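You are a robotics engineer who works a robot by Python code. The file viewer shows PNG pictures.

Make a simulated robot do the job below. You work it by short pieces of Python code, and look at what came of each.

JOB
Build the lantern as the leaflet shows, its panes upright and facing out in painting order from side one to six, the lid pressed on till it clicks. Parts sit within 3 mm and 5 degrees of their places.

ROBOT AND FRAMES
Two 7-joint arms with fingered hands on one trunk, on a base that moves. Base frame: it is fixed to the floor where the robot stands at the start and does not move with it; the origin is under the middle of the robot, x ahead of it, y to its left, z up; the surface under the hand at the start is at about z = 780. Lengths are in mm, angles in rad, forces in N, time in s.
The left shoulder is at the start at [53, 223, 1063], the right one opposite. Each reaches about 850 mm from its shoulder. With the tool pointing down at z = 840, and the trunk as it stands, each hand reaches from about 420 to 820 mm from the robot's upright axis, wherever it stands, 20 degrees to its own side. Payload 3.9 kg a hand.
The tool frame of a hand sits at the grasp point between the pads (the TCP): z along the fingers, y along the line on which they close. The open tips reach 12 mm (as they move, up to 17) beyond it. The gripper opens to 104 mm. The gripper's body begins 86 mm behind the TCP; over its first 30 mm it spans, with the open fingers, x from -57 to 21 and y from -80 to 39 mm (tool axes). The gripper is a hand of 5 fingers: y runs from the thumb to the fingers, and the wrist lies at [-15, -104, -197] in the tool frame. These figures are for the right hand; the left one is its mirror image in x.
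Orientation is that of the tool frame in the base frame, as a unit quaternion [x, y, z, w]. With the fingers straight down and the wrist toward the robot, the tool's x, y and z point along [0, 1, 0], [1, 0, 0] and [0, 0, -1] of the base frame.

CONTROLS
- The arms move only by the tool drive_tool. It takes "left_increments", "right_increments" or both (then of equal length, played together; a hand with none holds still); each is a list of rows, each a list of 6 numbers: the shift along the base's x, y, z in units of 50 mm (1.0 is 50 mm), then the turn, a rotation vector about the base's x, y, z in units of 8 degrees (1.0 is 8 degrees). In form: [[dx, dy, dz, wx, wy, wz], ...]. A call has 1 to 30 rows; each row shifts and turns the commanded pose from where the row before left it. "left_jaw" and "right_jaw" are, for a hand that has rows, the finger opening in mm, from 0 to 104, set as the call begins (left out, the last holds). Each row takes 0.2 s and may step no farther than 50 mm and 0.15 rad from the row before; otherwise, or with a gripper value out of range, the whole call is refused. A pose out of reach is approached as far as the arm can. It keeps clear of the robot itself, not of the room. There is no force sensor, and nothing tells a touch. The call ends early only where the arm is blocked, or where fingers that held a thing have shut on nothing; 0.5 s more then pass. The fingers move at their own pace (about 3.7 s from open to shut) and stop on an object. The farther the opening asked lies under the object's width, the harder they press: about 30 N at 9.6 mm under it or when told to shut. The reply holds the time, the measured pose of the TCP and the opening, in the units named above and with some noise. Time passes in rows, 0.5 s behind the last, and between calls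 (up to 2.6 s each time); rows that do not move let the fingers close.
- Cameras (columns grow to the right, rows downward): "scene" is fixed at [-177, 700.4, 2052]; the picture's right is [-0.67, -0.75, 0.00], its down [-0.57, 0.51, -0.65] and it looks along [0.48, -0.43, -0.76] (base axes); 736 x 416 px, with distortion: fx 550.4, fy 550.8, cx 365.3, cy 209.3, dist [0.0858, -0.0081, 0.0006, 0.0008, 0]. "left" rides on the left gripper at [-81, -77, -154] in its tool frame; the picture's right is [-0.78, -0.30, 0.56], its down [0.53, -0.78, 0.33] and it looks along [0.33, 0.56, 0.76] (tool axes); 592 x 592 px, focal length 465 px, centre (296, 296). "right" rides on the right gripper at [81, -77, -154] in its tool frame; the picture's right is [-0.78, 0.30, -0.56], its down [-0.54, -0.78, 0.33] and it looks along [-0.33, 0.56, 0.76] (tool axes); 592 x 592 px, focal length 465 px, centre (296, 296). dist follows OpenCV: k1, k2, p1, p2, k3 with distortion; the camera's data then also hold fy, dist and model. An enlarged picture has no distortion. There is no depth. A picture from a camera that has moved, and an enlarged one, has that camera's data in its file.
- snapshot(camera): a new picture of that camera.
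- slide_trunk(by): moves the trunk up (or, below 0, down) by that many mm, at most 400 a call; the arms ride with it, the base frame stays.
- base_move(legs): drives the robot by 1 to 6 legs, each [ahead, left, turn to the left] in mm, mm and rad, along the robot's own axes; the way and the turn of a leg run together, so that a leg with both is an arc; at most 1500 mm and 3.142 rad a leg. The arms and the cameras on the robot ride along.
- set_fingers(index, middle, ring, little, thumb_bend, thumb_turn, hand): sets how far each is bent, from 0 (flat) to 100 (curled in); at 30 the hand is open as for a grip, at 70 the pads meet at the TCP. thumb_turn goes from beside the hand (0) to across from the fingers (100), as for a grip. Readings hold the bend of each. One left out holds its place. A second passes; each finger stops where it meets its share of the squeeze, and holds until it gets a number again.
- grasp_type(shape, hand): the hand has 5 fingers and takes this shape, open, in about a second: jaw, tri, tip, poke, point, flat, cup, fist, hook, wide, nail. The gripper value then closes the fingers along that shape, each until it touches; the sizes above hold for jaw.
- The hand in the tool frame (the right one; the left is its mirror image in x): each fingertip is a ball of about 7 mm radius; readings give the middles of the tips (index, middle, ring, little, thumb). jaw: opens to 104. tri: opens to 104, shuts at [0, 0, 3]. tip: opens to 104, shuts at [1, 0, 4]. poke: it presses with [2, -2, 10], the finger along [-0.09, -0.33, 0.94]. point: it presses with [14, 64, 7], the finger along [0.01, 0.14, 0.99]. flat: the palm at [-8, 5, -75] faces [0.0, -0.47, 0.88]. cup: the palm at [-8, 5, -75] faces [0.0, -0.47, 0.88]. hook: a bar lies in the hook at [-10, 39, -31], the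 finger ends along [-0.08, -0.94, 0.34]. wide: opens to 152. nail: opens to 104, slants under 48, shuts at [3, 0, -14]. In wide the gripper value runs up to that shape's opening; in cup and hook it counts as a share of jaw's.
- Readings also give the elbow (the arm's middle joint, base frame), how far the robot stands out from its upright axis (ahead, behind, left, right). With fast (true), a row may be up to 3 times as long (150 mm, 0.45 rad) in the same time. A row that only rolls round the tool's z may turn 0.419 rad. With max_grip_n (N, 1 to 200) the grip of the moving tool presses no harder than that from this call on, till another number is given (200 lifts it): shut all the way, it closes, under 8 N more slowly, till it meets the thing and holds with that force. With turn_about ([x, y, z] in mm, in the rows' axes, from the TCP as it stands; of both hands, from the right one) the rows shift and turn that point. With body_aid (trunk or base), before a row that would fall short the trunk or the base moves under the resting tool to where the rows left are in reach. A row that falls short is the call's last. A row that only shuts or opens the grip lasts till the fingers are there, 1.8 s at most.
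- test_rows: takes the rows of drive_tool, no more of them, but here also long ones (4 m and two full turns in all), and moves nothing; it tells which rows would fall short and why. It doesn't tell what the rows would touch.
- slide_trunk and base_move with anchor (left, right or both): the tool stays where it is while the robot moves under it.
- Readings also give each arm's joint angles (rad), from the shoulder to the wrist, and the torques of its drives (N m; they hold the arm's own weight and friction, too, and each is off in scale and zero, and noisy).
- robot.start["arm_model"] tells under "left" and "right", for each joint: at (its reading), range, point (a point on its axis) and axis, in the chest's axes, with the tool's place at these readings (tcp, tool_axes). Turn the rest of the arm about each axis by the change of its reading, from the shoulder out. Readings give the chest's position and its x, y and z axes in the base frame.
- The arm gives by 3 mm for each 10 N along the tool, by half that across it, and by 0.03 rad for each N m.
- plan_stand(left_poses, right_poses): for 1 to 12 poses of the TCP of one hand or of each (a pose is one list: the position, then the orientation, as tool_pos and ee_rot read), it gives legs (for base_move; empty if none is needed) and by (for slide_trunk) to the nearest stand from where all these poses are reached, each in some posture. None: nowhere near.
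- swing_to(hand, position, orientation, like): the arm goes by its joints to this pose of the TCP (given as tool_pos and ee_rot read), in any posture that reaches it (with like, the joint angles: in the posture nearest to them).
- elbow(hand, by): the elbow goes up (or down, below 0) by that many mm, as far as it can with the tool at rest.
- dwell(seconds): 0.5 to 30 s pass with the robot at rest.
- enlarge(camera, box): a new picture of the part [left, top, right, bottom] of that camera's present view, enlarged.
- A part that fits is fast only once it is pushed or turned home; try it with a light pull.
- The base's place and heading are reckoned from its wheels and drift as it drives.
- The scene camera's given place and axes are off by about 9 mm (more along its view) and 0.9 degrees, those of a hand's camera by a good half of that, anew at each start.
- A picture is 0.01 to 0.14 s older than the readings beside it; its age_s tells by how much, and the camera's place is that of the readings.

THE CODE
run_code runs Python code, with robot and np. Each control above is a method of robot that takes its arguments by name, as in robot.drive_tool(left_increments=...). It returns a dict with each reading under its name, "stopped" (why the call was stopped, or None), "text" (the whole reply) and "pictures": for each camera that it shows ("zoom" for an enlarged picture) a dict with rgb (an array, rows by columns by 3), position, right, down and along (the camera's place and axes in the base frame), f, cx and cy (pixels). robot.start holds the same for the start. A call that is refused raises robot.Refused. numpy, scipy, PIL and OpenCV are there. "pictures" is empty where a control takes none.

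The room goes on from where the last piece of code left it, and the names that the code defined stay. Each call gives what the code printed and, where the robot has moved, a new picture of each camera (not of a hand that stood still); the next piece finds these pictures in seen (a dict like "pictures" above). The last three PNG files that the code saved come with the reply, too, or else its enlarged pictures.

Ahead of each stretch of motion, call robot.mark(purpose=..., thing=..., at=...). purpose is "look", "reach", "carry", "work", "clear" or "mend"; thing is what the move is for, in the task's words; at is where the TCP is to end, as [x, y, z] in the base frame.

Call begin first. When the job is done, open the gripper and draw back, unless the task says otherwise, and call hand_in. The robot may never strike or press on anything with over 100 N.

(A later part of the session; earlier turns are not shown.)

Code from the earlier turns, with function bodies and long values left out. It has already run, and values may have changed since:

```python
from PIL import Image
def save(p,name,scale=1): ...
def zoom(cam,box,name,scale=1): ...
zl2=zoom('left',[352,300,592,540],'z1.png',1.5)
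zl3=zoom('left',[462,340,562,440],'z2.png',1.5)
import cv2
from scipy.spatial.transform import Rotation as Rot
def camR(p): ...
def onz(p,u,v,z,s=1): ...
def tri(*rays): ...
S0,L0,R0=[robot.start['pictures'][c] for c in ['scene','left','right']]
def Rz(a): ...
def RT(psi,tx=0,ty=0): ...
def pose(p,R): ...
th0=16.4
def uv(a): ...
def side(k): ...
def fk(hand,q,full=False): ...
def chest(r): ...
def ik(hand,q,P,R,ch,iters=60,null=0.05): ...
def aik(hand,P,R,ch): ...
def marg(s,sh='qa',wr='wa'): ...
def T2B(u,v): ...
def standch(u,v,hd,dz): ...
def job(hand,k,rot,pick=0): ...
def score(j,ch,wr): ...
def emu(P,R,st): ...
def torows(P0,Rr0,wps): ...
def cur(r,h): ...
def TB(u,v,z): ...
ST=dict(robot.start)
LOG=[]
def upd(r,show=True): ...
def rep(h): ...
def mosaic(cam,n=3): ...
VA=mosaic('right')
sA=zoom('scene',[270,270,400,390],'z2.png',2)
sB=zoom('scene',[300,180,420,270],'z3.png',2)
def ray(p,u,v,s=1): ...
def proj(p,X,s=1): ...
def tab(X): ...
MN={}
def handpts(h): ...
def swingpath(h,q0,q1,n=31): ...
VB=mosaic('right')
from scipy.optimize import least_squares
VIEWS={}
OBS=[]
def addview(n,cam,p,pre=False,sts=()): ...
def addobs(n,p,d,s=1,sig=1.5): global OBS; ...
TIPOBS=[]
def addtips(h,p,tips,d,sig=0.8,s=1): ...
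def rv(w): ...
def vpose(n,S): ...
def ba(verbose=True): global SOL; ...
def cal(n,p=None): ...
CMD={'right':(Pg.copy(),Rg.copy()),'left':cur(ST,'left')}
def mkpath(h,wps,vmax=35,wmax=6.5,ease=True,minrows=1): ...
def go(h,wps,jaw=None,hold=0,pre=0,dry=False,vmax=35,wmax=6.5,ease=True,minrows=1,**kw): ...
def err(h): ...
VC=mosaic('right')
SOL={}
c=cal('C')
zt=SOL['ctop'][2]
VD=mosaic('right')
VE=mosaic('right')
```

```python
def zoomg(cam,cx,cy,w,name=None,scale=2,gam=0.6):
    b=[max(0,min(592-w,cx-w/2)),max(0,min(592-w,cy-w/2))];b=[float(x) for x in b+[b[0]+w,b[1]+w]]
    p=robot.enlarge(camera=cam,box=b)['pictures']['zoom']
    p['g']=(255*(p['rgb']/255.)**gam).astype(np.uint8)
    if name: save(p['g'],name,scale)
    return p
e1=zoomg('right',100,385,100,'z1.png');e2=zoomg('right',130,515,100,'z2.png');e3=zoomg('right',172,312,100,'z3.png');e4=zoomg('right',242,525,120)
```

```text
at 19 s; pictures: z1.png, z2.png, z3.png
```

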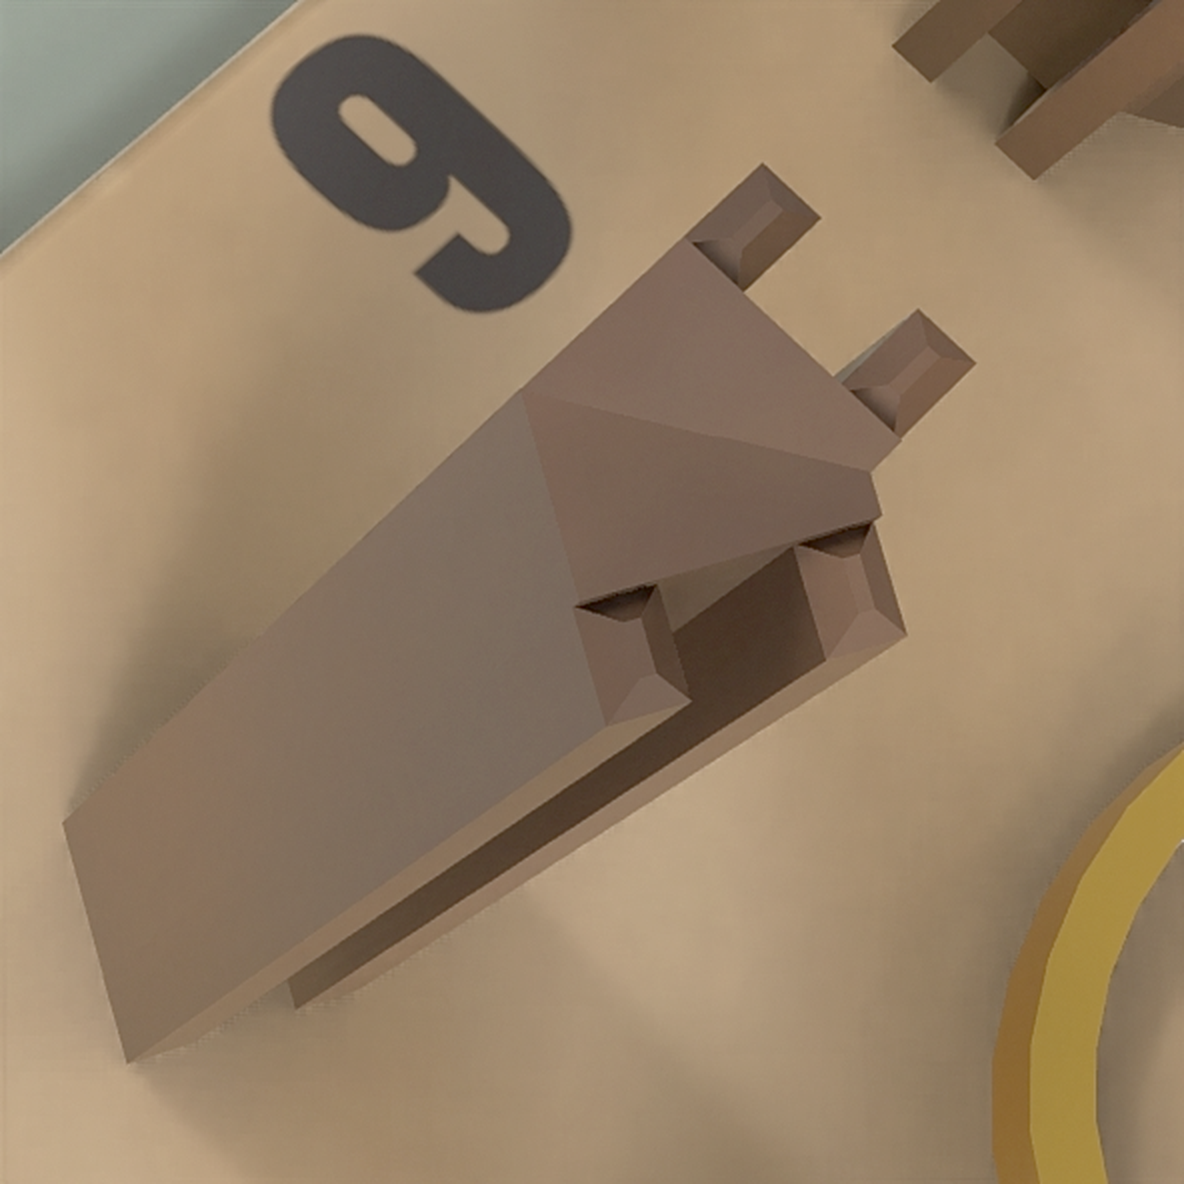

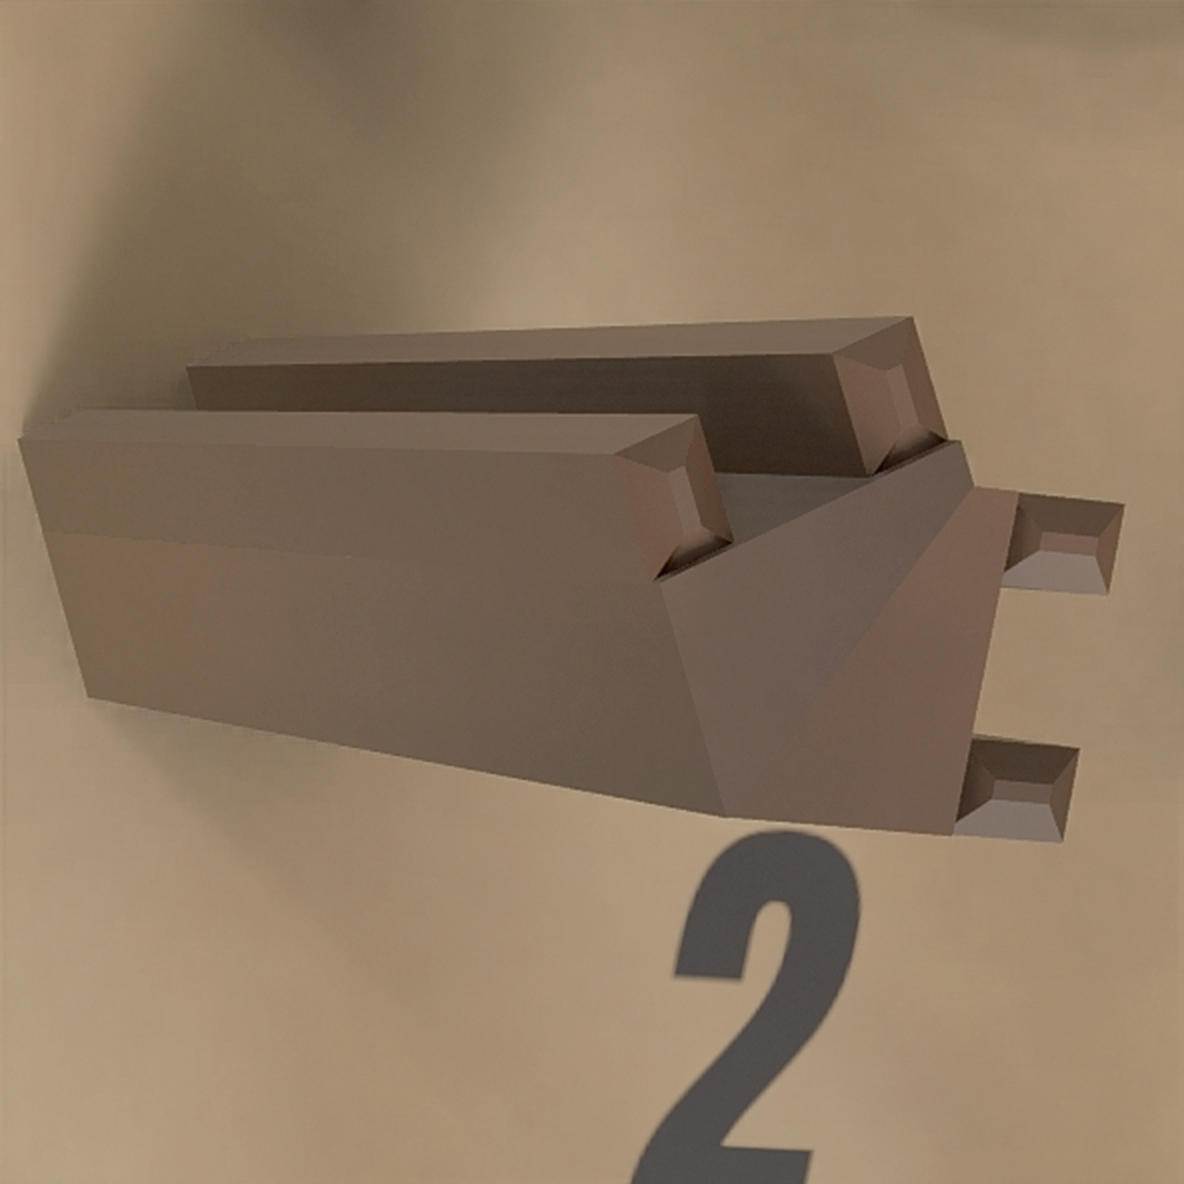

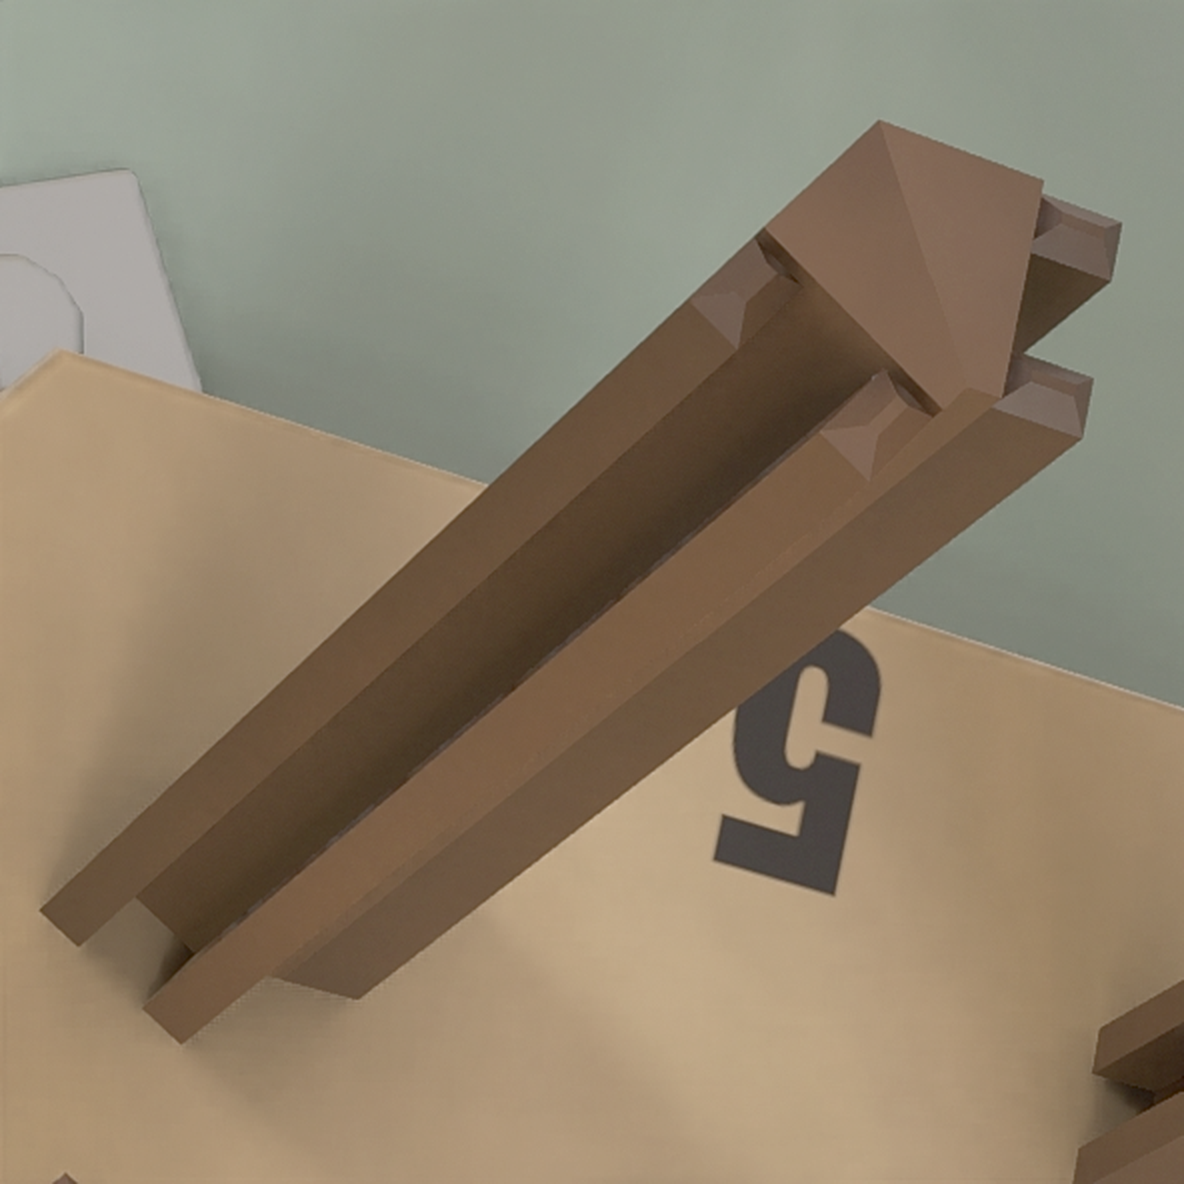

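```python
import re
LAN0=np.r_[T2B(425.7,218.3),16.4,794,890,894,54,6.5,4,22,27.5]
def lanpt(n,L):
    cx,cy,yaw,zb,zt,zr,a,w,l,e,g=L;k=int(n[1]);ang=yaw+180+60*(k-1)
    if n[0]=='V': return np.r_[np.array([cx,cy])+uv(ang+30)*(a+w/2+l)/np.cos(np.pi/6),zr if n[2]=='t' else zb]
    sg=1 if n[2]=='+' else -1;rad=a+[w/2+l,w/2,-w/2,-w/2-l][int(n[3])]
    return np.r_[np.array([cx,cy])+uv(ang)*rad+uv(ang+90)*sg*(e if n[0]=='L' else g),zb if n[-1]=='b' else zt]
islan=lambda n:re.match(r'^(V\d[tb]|L\d[+-]\d[tb]|G\d[+-]\d)$',n) is not None
def addview(n,cam,p,pre=False,sts=()):
    if sts:
        P,R=cur(sts[0],cam);pos=0.85*(P+R@MN[cam][0])+0.15*np.array(p['position']);Rm=Rot.from_matrix(np.array([R@MN[cam][1],camR(p)])).mean([0.8,0.2]).as_matrix()
    else: pos=np.array(p['position'],float);Rm=camR(p)
    VIEWS[n]=dict(cam=cam,pos=pos,R=Rm,pre=pre,n=3 if sts else 1,p=p,st=sts[0] if sts else None)
addview('R0','right',R0,True,[robot.start]);addview('L0','left',L0,True,[robot.start]);addview('A','right',VA,sts=[LOG[1]])
for n,V in (('B',VB),('C',VC),('E',VE)): addview(n,'right',V,sts=[V['st']])
from scipy.sparse import lil_matrix
def ba(verbose=True,show=None):
    global SOL
    cnt={}
    for o in OBS: cnt.setdefault(o[1],[]).append(o)
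    pts=[k for k,v in cnt.items() if len(v)>1 and not islan(k)];lp=[k for k in cnt if islan(k)]
    S={'cam_right':np.zeros(6),'cam_left':np.zeros(6),'cam_scene':np.zeros(6),'pre':np.zeros(3),'lan':LAN0}
    for n,v in VIEWS.items():
        if v['cam']!='scene': S['v_'+n]=np.zeros(6)
    for k in pts:
        rs=[]
        for o in cnt[k]:
            d=VIEWS[o[0]]['R']@np.array([o[2],o[3],1]);rs.append((VIEWS[o[0]]['pos'],d/np.linalg.norm(d)))
        S[k]=tri(*rs)[0]
    for k in S:
        if k in SOL: S[k]=SOL[k]
    keys=list(S);idx=np.cumsum([0]+[len(S[k]) for k in keys])
    byv={n:[o for o in OBS if o[0]==n and (o[1] in pts or o[1] in lp)] for n in VIEWS}
    arr={n:np.array([o[2:] for o in l]) for n,l in byv.items() if l};cache={}
    def un(x): return {k:x[idx[i]:idx[i+1]] for i,k in enumerate(keys)}
    def res(x,det=False):
        S=un(x);out=[];D={};key=S['lan'].tobytes()
        if key not in cache: cache[key]={k:lanpt(k,S['lan']) for k in lp}
        S.update(cache[key])
        for n,a in arr.items():
            pos,R=vpose(n,S);c=(np.array([S[o[1]] for o in byv[n]])-pos)@R
            e=(c[:,:2]/c[:,2:]-a[:,:2])/a[:,2:];out.append(e.ravel());D[n]=e
        Ms={h:rv(S['cam_'+h][3:]/1000)@MN[h][1] for h in MN}
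        for h,X,x_,y_,sg in TIPOBS:
            c=S['cam_'+h];cc=(X-MN[h][0]-c[:3])@Ms[h];out.append((cc[:2]-cc[2]*np.array([x_,y_]))/sg);D.setdefault('tips',[]).append(out[-1]*sg)
        for h in('right','left'): out.append(S['cam_'+h]/[4.5,4.5,4.5,8,8,8])
        out.append(S['cam_scene']/[10,10,10,14,14,14]);out.append(S['pre']/[4,4,10])
        for n,v in VIEWS.items():
            if v['cam']!='scene': out.append(S['v_'+n]/np.array([.5,.5,.5,2,2,2])*np.sqrt(v['n']))
        return D if det else np.concatenate(out)
    r=least_squares(res,np.concatenate([S[k] for k in keys]),loss='soft_l1',f_scale=2,max_nfev=60,x_scale='jac');SOL=un(r.x)
    sd=un(np.sqrt(np.diag(np.linalg.inv(r.jac.T@r.jac))));D=res(r.x,True)
    for k in keys:
        if k not in pts and (verbose or k[:2]!='v_' or k[2:] in list(VIEWS)[-4:]): print(k,SOL[k],'+-',sd[k] if k[:2]!='v_' else '', 'rms',np.sqrt((D[k[2:]]**2).mean()).round(2) if k[2:] in D else '')
    for n,e in D.items():
        if n!='tips':
            for o,ee in zip(byv[n],e):
                if np.abs(ee).max()>3: print('  outlier',n,o[1],ee)
    print('lan centre',tab(np.r_[SOL['lan'][:2],0]))
    if verbose: print('tips',np.array(D['tips']).ravel())
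    for k in sorted(pts):
        if (verbose and show is None) or (show and re.match(show,k)): print(k,tab(SOL[k]),sd[k])
    return sd
addobs('E',e1,{'V6t':(523,391),'V6b':(63,823),'L1-0t':(608,727),'L1-1t':(691,701),'L1-2t':(826,660),'L1-3t':(907,634),'L1-0b':(128,1064),'L1-2b':(296,1009),'G1-0':(577,606),'G1-2':(795,546),'G1-3':(874,523),'L6+0t':(763,163),'L6+1t':(821,218),'L6+2t':(918,309),'L6+3t':(977,363),'L6-0b':(892,46),'L6-1b':(931,83),'L6-2b':(995,144),'L6-3b':(1034,181)},2,2)
addobs('E',e2,{'V1t':(725,817),'V1b':(89,696),'L1+0t':(615,455),'L1+1t':(697,415),'L1+2t':(832,353),'L1+3t':(913,316),'L1+0b':(18,438),'L1+2b':(187,367),'G1+0':(652,581),'G1+1':(733,541),'G1+2':(870,477),'G1+3':(949,440),'L2-3t':(1125,504),'L2-2t':(1108,595),'L2-1t':(1080,748),'L2-0t':(1062,842)},2,2)
addobs('E',e3,{'V5t':(880,120),'L6-0t':(691,300),'L6-1t':(739,348),'L6-2t':(820,430),'L6-3t':(868,479),'L5+0t':(1122,223),'L5+1t':(1111,281),'L5+2t':(1093,378),'L5+3t':(1082,437),'L5+3b':(358,999),'L5-1b':(1092,1073),'L5-0b':(1099,1028),'n5a':(713,860),'n5b':(835,896)},2,2)
addobs('E',VE,{'brL1':(386,803),'brL2':(293,816),'brR1':(663,1696),'4TL':(1350,1491),'4iTL':(1289,1503),'4iTR':(1366,1701)},1,1.5)
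addobs('L0',zl3,{'V4t':(142,362),'L4+0t':(257,258),'L5-0t':(188,511),'L5-0b':(439,678),'L5-1b':(468,671),'L5-2b':(520,661),'L5-3b':(551,654),'L4+3b':(577,549),'n4a':(643,272),'n4b':(604,309)},1.5,2)
addobs('L0',zl2,{'n5a':(609,549),'n5b':(598,514)},1.5,2)
addobs('S',sA,{'V6b':(872,701),'V1b':(962,566)},2,2)
sd=ba()
def overlay(p,pts,name=None,scale=2,lines=(),img=None,lab=True):
    im=cv2.resize(p.get('g',p['rgb']) if img is None else img,None,fx=scale,fy=scale,interpolation=cv2.INTER_CUBIC).copy()
    for k,X in pts.items():
        u,v=proj(p,X,scale)[0]-0.5
        if 0<u<im.shape[1] and 0<v<im.shape[0]:
            cv2.circle(im,(int(u*16),int(v*16)),40,(0,255,255),-1,cv2.LINE_AA,4)
            if lab: cv2.putText(im,k,(int(u)+5,int(v)-3),0,0.45,(255,255,0),1,cv2.LINE_AA)
    for Ln,col in lines:
        cv2.polylines(im,[((proj(p,np.array(Ln),scale)-0.5)*16).astype(np.int32)],False,col,1,cv2.LINE_AA,4)
    if name: Image.fromarray(im).save(name)
    return im
def circ(c,r,z,n=60): return np.array([np.r_[np.array(c[:2])+r*uv(a),z] for a in np.linspace(0,360,n)])
c=cal('E');L=SOL['lan']
for z in (L[3]+5,L[3]+7,L[3]+9):
    X=np.array([onz(c,u,v,z) for u,v in ((413,1235),(581,1237),(497,1150),(497,1323))]);print(z,X.mean(0)[:2]-L[:2],np.linalg.norm(X[0]-X[1]),np.linalg.norm(X[2]-X[3]))
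```

```text
cam_right [ 3.74 -2.28  0.62  2.62  1.93  4.61] +- [0.55 0.63 0.89 1.   1.   1.66] rms 
cam_left [-0.23 14.7   0.49  4.2  -2.47  3.16] +- [1.12 1.32 1.07 1.9  1.75 3.45] rms 
cam_scene [  7.64 -10.02  -5.91   7.53  -9.77   3.01] +- [3.17 3.4  3.24 2.59 2.37 1.72] rms 
pre [ 0.01 -0.84  1.37] +- [0.66 1.41 2.41] rms 
lan [347.17 330.37  16.16 796.25 896.63 897.78  55.68   4.96   2.97  22.88  27.28] +- [0.87 0.47 0.11 1.54 1.27 1.27 0.2  0.04 0.03 0.08 0.1 ] rms 
v_R0 [-0.03 -0.   -0.08 -0.12  0.19  0.25] +-  rms 0.28
v_L0 [ 0.03 -0.   -0.   -0.05  0.16 -0.02] +-  rms 0.37
v_A [-0.06  0.2   0.13  0.41  0.05  0.25] +-  rms 0.63
v_B [ 0.09  0.21 -0.23  0.74  0.15  1.42] +-  rms 0.38
v_C [ 0.04 -0.25  0.25  0.39  0.15 -0.8 ] +-  rms 0.26
v_E [-0.08 -0.15 -0.05 -0.66 -1.41 -1.08] +-  rms 0.44
  outlier S V1b [  9.28 -13.08]
lan centre [426.32 218.91   0.  ]
tips [ 0.09  0.71  0.01  0.79  0.43 -0.03  0.13 -1.27  0.06  1.04  0.54 -0.19 -0.44 -0.75]
1TL [564.9   18.57 887.04] [1.13 0.54 1.5 ]
1TR [564.81 -35.41 886.44] [0.97 0.54 1.18]
1iTR [565.01 -31.23 866.51] [1.43 0.83 1.86]
2TL [565.48 254.34 888.64] [1.46 0.65 2.28]
2TR [565.37 201.12 887.87] [1.17 0.58 1.4 ]
3TL [ 554.7  -139.37  886.62] [1.38 0.63 1.63]
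3TR [ 555.21 -193.61  885.58] [1.73 1.11 2.36]
3iTL [ 554.91 -142.4   868.76] [6.33 1.4  7.18]
4TL [565.34  97.07 887.12] [1.11 0.51 1.3 ]
4TR [564.77  43.73 887.41] [1.13 0.53 1.48]
4iTL [564.66  94.1  868.31] [1.27 0.54 1.43]
4iTR [564.47  47.85 868.22] [1.25 0.55 1.4 ]
5TL [564.43 -60.49 887.02] [1.   0.54 1.23]
5TR [ 564.54 -114.34  886.32] [1.13 0.58 1.36]
5iTL [563.83 -63.98 867.72] [1.89 0.75 2.35]
5iTR [ 565.   -110.73  866.06] [3.45 0.59 3.97]
6TL [565.27 175.86 887.8 ] [1.15 0.56 1.39]
6TR [565.15 122.4  887.31] [1.13 0.54 1.39]
b12 [341.38 170.7  796.18] [0.97 0.71 2.83]
b23 [425.63 122.26 798.21] [1.28 0.88 3.34]
b45 [511.56 266.89 792.12] [1.36 0.72 2.77]
brL1 [437.97 329.45 785.26] [1.01 0.79 1.87]
brL2 [415.43 329.99 784.27] [0.96 0.79 1.88]
brR1 [436.14 109.03 787.73] [1.35 0.67 2.82]
brR2 [414.35 107.95 784.85] [1.27 0.94 3.44]
ctop [ 494.16 -165.28  826.47] [1.62 1.1  2.97]
flame [ 494.35 -165.48  844.7 ] [1.5  1.04 2.64]
knob [ 686.98 -139.47  818.29] [1.65 0.78 1.63]
l0 [665.23 -67.5  794.19] [1.5  0.71 1.66]
l1 [739.61 -85.31 793.75] [1.55 0.78 1.54]
l2 [ 762.06 -157.49  793.41] [1.81 0.91 1.68]
l3 [ 709.35 -212.16  794.07] [1.92 1.   1.89]
l4 [ 634.   -192.53  796.81] [2.1  1.25 2.7 ]
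l5 [ 607.91 -114.93  806.93] [ 7.64  5.96 12.5 ]
n5a [455.73 276.8  795.96] [1.11 0.74 2.14]
n5b [462.62 272.74 796.04] [1.14 0.73 2.12]
pzB [374.42  23.15 790.7 ] [0.89 0.54 2.03]
pzC [435.44   9.44 790.61] [1.03 0.56 2.05]
pzG [404.96 -20.   789.97] [1.01 0.62 2.24]
pzK [447.59  10.51 791.8 ] [1.06 0.57 2.05]
pzP [418.    53.79 790.01] [0.97 0.53 1.93]
rkL [541.65 267.41 785.57] [1.48 0.73 2.8 ]
yel [ 563.64 -243.3   781.21] [2.14 1.48 3.12]
801.2469331025841 [ 0.35 -0.35] 39.16899955686475 38.00173184240173
803.2469331025841 [-0.38 -0.54] 38.9135568679277 37.75390155120427
805.2469331025841 [-1.11 -0.72] 38.65811417899054 37.50607126000681
at 19 s; pictures: none, as the robot has not moved
```

```python
OBS=[o for o in OBS if not(o[0]=='S' and o[1]=='V1b')]
def toolcam(h,p):
    c=SOL['cam_'+h];R=rv(c[3:]/1000)@MN[h][1];p=dict(p);p.update(position=MN[h][0]+c[:3],right=R[:,0],down=R[:,1],along=R[:,2]);return p
e5=zoomg('right',295,388,150)
t=toolcam('right',e5);tE=toolcam('right',VE)
def cyl(x):
    c=np.array(x[:3]);a=np.array([x[3],x[4],1]);a/=np.linalg.norm(a);out=[]
    for dz,pp in ((0,((838,1080),(905,967),(955,1230),(1042,1135))),(45,((664,1150),(705,1055),(755,1276),(690,1232)))):
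        for u,v in pp:
            o,d=ray(tE,u,v);cc=c+a*dz;X=o+d*((cc-o)@a)/(d@a);out.append(np.linalg.norm(X-cc)-17.5)
    o,d=ray(tE,1033,1068);out+=list(np.cross(c-a*18.2-o,d));return out
f=least_squares(cyl,[-2,0,-9,0,0]);print(f.x,np.degrees(f.x[3:]),f.fun)
cb=f.x[:3]+45*np.r_[f.x[3:],1]
overlay(t,{},'z1.png',lines=[(circ(f.x,17.5,f.x[2]),(255,0,0)),(circ(cb,17.5,cb[2]),(255,0,0))])
e6=zoomg('right',170,426,100)
overlay(cal('E',e6),{},'z2.png',lines=[(circ(L,19,L[3]),(255,0,0)),(circ(L,19,L[3]+6),(0,0,255)),(circ(L,23,L[3]+6),(0,0,255))]);print(cb)
```

```text
[ -0.05  -2.02 -13.36   0.03  -0.03] [ 1.73 -1.75] [-0.44  0.3  -0.28  0.1  -0.35  0.57  0.64  0.01  0.61  0.45  0.14]
[ 1.31 -3.39 31.64]
at 19 s; pictures: z1.png, z2.png
```

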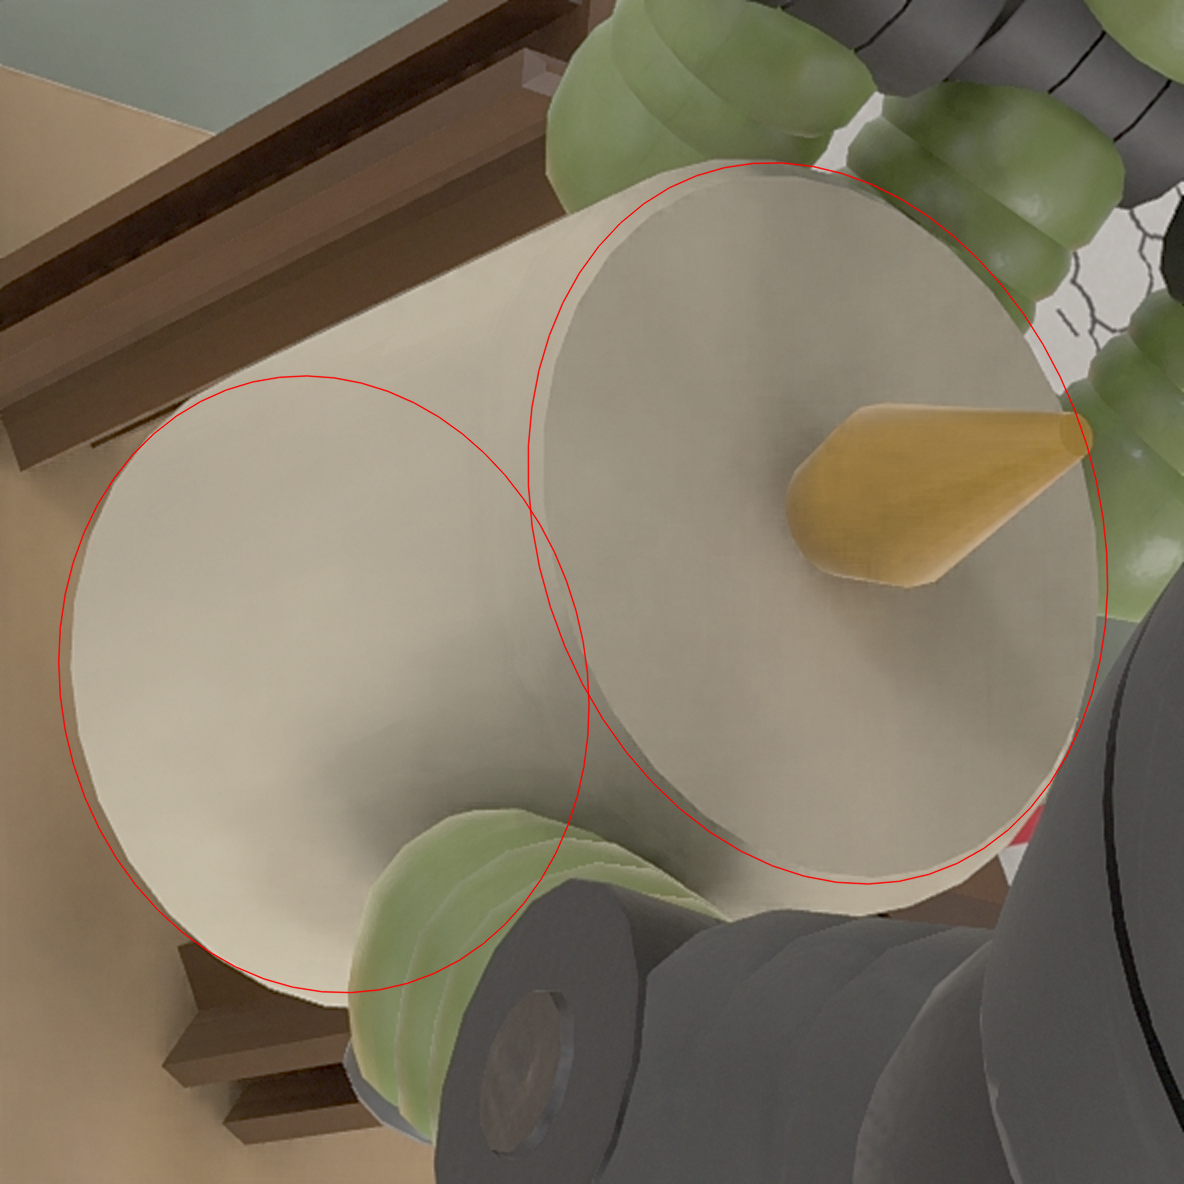

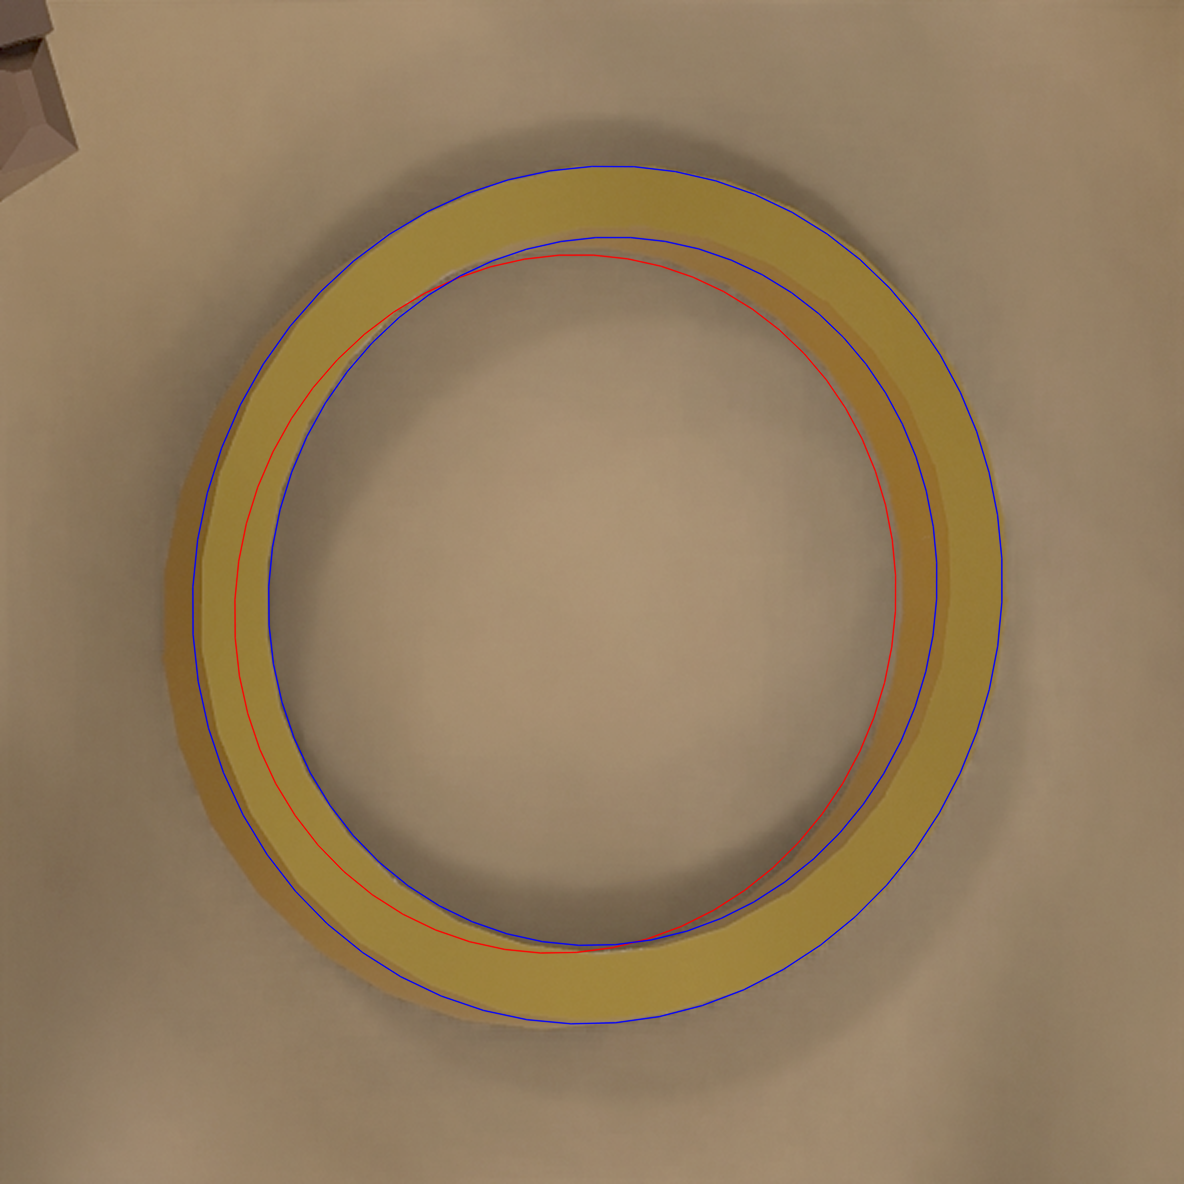

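```python
def cyl(x):
    c=np.array(x[:3]);a=np.array([x[3],x[4],1]);a/=np.linalg.norm(a);r0,r1,h=x[5:8];out=[]
    for dz,rr,pp in ((0,r0,((544,480),(575,292),(760,176),(1097,590),(1047,765),(865,876),(655,770),(1060,405))),(h,r1,((71,650),(100,505),(130,860),(240,975)))):
        for u,v in pp:
            o,d=ray(t,u,v,2);cc=c+a*dz;X=o+d*((cc-o)@a)/(d@a);out.append((np.linalg.norm(X-cc)-rr)/0.15)
    for u,v in ((186,400),(400,298),(655,174),(340,1007)):
        o,d=ray(t,u,v,2);n=np.cross(d,a);out.append((abs((c-o)@n)/np.linalg.norm(n)-r1)/0.15)
    o,d=ray(t,1076,435,2);out+=list(np.cross(c-a*x[8]-o,d)/0.15)
    out+=[(x[8]-18.2)/0.5,(x[2]+9.7)/1.5,(r0-17.4)/0.3,x[3]/0.03,x[4]/0.03]
    for tp in (ST['right_fingertips'][i] for i in (0,1,4)): out.append((np.linalg.norm(np.cross(np.array(tp)-c,a))-r1-x[9])/0.5)
    return out
f=least_squares(cyl,[-2,0,-9,0,0,17.5,18,43,18,6]);print(f.x,np.degrees(f.x[3:5]),f.fun)
cb=f.x[:3]+45*np.r_[f.x[3:5],1];print(cb)
Rc=RT(th0+45)
def lanpos(z): return np.r_[SOL['lan'][:2],z]
tgt=lanpos(SOL['lan'][3]+14)-Rc@cb
off=cur(ST,'right')[0]-CMD['right'][0];print(tab(tgt),tab(off))
# clearance of finger points to posts in tool frame
for k in range(1,7): print(k,[(Rc.T@(lanpt(f'L{k}{s}3t',SOL['lan'])-tgt))[:2] for s in '-+'])
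```

```text
[-2.55  0.16 -9.23  0.01 -0.01 17.48 18.83 46.19 18.32  5.51] [ 0.51 -0.69] [-1.69  1.94 -0.31  0.21 -0.89  0.6   0.19  0.09 -1.2   0.43 -0.65  2.34 -0.53 -0.07  1.14 -1.46  0.32 -0.43  0.49  0.24  0.31  0.27  0.3  -0.4  -1.7   1.35
  0.34]
[-2.15 -0.38 35.77]
[425.07 220.7  846.02] [ 2.44 -0.29 -0.1 ]
1 [array([ 49.63, -19.51]), array([ 17.41, -52.  ])]
2 [array([  7.17, -54.79]), array([-37.07, -43.13])]
3 [array([-44.6 , -35.66]), array([-56.63,   8.49])]
4 [array([-53.92,  18.75]), array([-21.71,  51.23])]
5 [array([-11.47,  54.02]), array([32.77, 42.36])]
6 [array([40.3 , 34.89]), array([52.33, -9.25])]
at 19 s; pictures: none, as the robot has not moved
```

```python
for V,lst in ((VE,(('iDIP',(906,853),14),('iPIP',(1015,743),15),('rDIP',(1098,985),-18),('tIP',(830,1302),9))),(VC,(('iDIP',(934,796),14),('iPIP',(1036,708),15),('rDIP',(1128,888),-18),('lDIP',(1272,950),-36),('tIP',(805,1378),9))),(VB,(('iDIP',(957,738),14),('iPIP',(1040,705),15),('rDIP',(1158,805),-20)))):
    for n,uvp,x in lst:
        o,d=ray(toolcam('right',V),*uvp); print(n,o+d*(x-o[0])/d[0],end=' ')
    print()
sE=zoom('scene',[290,240,400,330],'z1.png',2)
```

```text
iDIP [14.   32.2  -7.13] iPIP [ 15.    41.09 -29.8 ] rDIP [-18.    25.41 -16.35] tIP [  9.   -34.6  -17.22] 
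iDIP [14.   42.02 -9.63] iPIP [ 15.    46.22 -32.44] rDIP [-18.    42.6  -18.06] lDIP [-36.    37.81 -31.15] tIP [  9.   -43.34 -17.05] 
iDIP [ 14.    53.33 -10.52] iPIP [ 15.    46.33 -33.23] rDIP [-20.    60.65 -18.12] 
z1.png 4.65 times; it has an f, cx and cy of its own
at 19 s; pictures: z1.png
```

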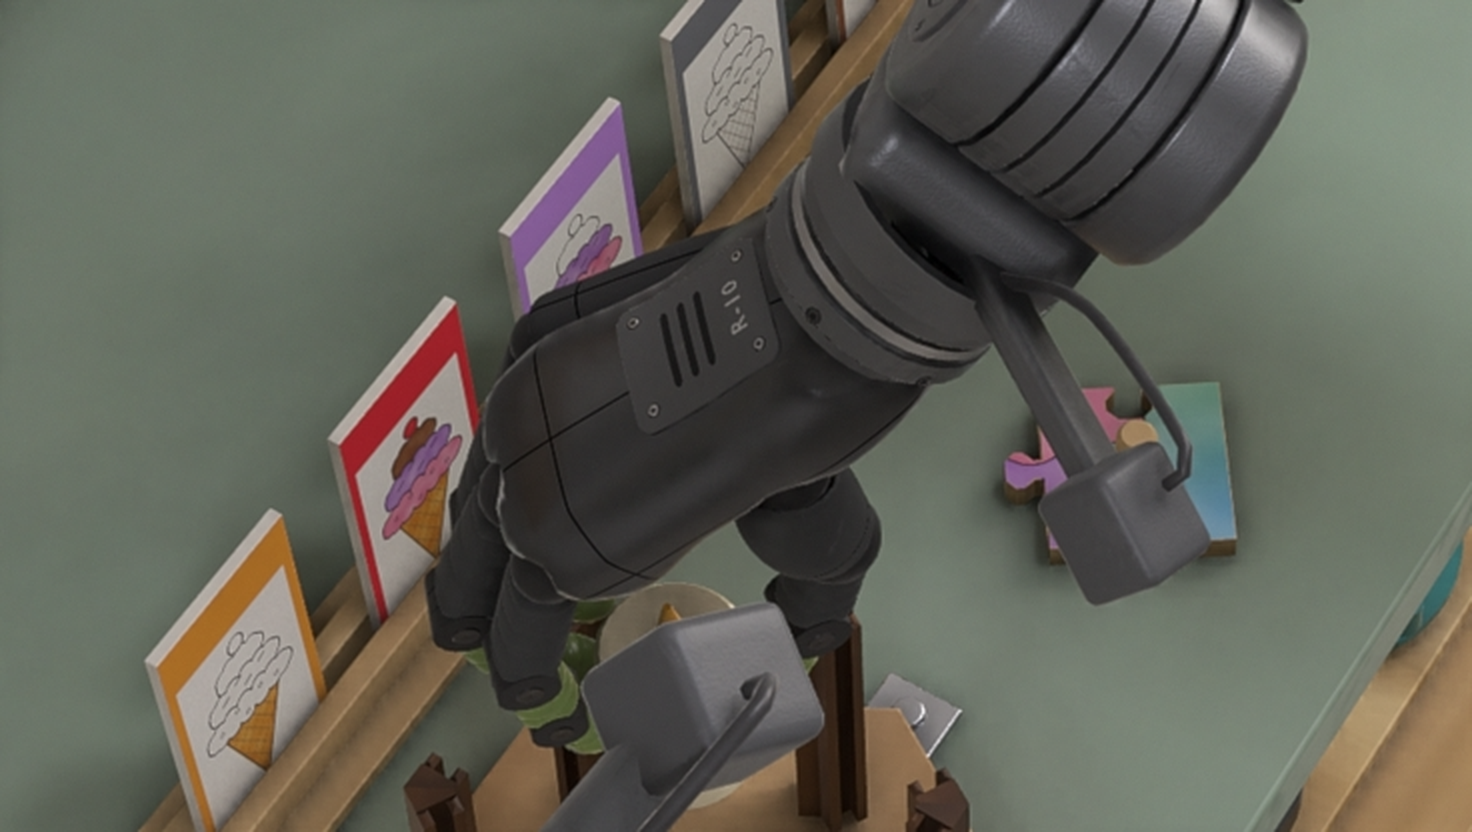

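```python
p=robot.enlarge(camera='scene',box=[290,262,380,331])['pictures']['zoom'];p['g']=(255*(p['rgb']/255.)**0.5).astype(np.uint8)
pc=cal('S',p);P,R=cur(ST,'right')
cs=cal('S',sE)
for a,b in (((528,693),(1015,743)),((564,733),(906,853)),((822,637),(830,1302))):
    X,e=tri(ray(cs,*a,2),ray(cal('E'),*b));print(R.T@(X-P),e)
o,d=ray(cs,464,635,2);o=R.T@(o-P);d=R.T@d;print('mPIP',o+d*(-2-o[0])/d[0],d)
lines=[]
for y,col in ((40,(255,0,0)),(50,(0,255,0)),(60,(0,128,255))):
    lines.append(([P+R@np.array([x,y,-35]) for x in (15,-52)],col))
pts={f'{x}':P+R@np.array([x,60,-35]) for x in (15,-2,-19,-36,-52)}
im=overlay(pc,pts,None,scale=4,lines=lines);Image.fromarray(im[200:1400,600:1900]).save('z1.png')
```

```text
[ 18.    34.84 -36.44] [0.82, 0.82]
[ 16.61  27.61 -13.17] [0.43, 0.43]
[ 11.35 -36.39 -22.66] [0.8, 0.8]
mPIP [ -2.    46.74 -35.85] [-0.51 -0.02  0.86]
at 19 s; pictures: z1.png
```

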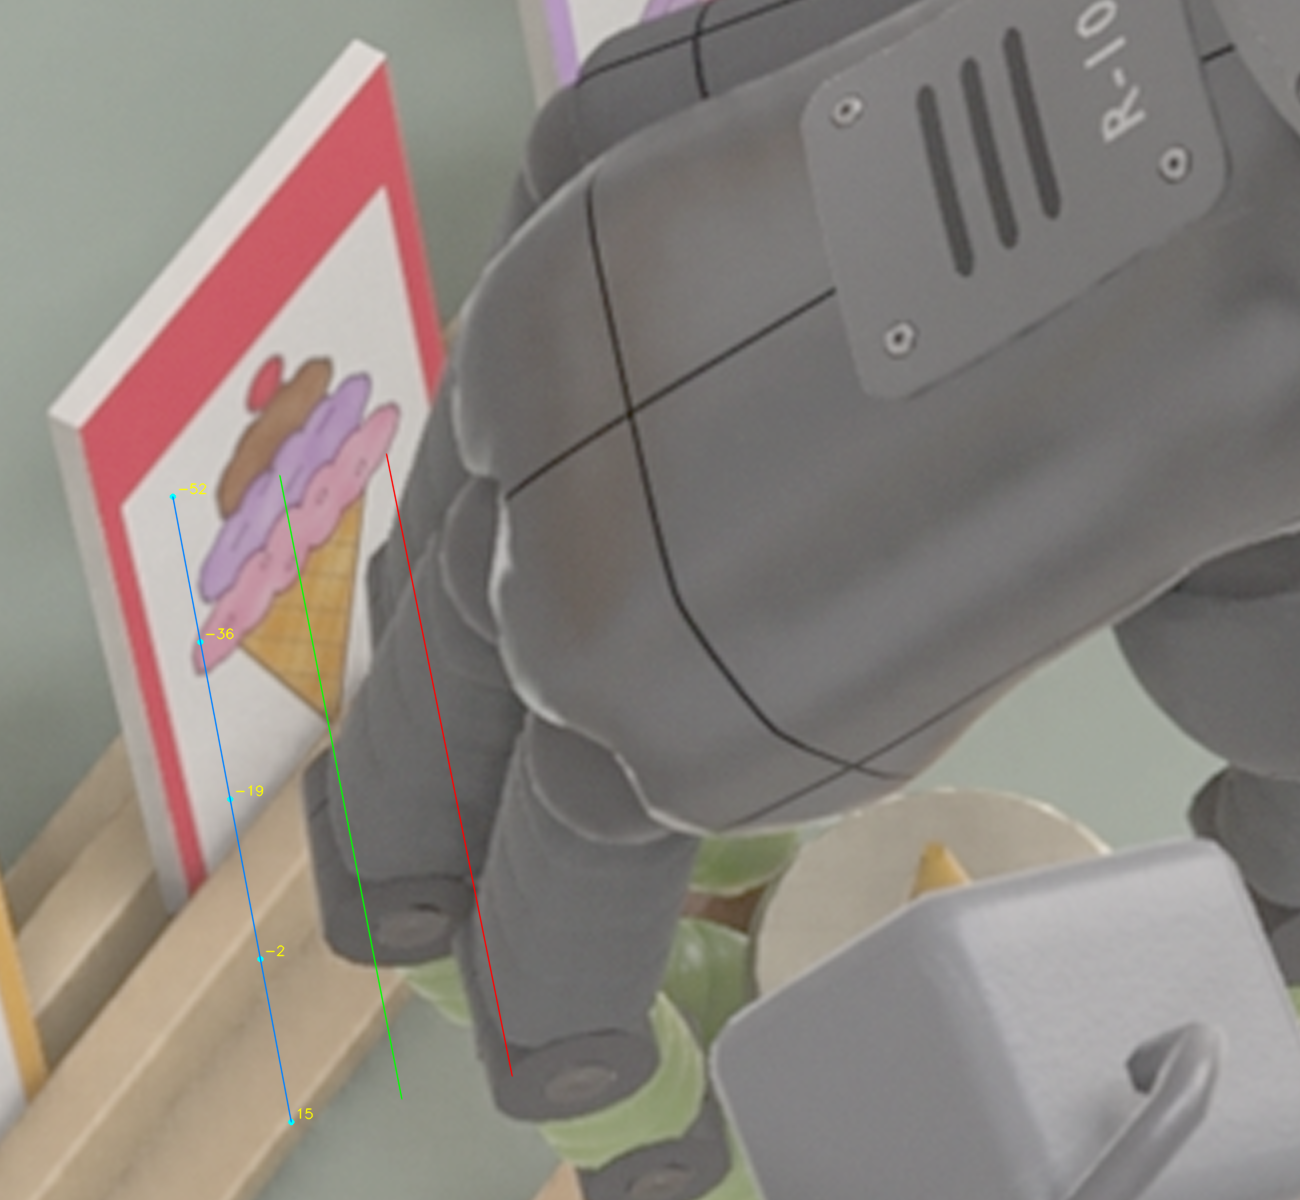

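```python
cb=np.array([-2.15,-0.4,35.6]);Rc=RT(th0+57,tx=-2.4,ty=-1.8)
r=go('right',[(lanpos(860)-Rc@cb-off,Rc,24),(lanpos(810)-Rc@cb-off,Rc,14)])
VF=mosaic('right');VF['st']=dict(ST);addview('F','right',VF,sts=[VF['st']])
P,R=cur(ST,'right');print('bottom-centre',tab(P+R@cb-lanpos(SOL['lan'][3])))
f1=zoomg('right',270,400,150);L=SOL['lan']
overlay(cal('F',f1),{},'z2.png',lines=[(circ(L,19.2,L[3]+6.5),(0,0,255)),(circ(L,23,L[3]+6.5),(0,0,255))])
ALLP=[f'L{k}{s}{i}t' for k in range(1,7) for s in '+-' for i in (0,3)]+[f'V{k}t' for k in range(1,7)]
overlay(cal('F'),{k:lanpt(k,L) for k in ALLP},'z1.png',scale=1);
```

```text
right t 20.8 pos [340.4 329.6 845.3] tab [419.61 220.08 845.3 ] psi 73.58 z [0.038, 0.027, -0.999] gap 30.4 
  q [1.539, 0.112, -1.899, 1.66, 0.887, -0.744, 0.908] elbow [383.9, -62.3, 1138.7] 
  bend [59.0, 58.0, 63.0, 63.0, 58.0, 100.0] tips [[5.8, 22.0, 4.4], [-10.6, 22.0, 3.9], [-25.9, 15.4, -0.4], [-43.2, 19.1, -12.3], [1.1, -23.5, 2.5]] 
  tq [19.25, -1.01, 9.63, 0.24, -0.69, 0.3, 0.26]
  meas-cmd [-0.93  0.02 -0.3 ] rot deg [-0.18  0.28  0.11] chest [-38.8, 66.9, 1169.6]
bottom-centre [-3.55  0.2  13.54]
at 21 s; pictures: scene, right, z2.png, z1.png
```

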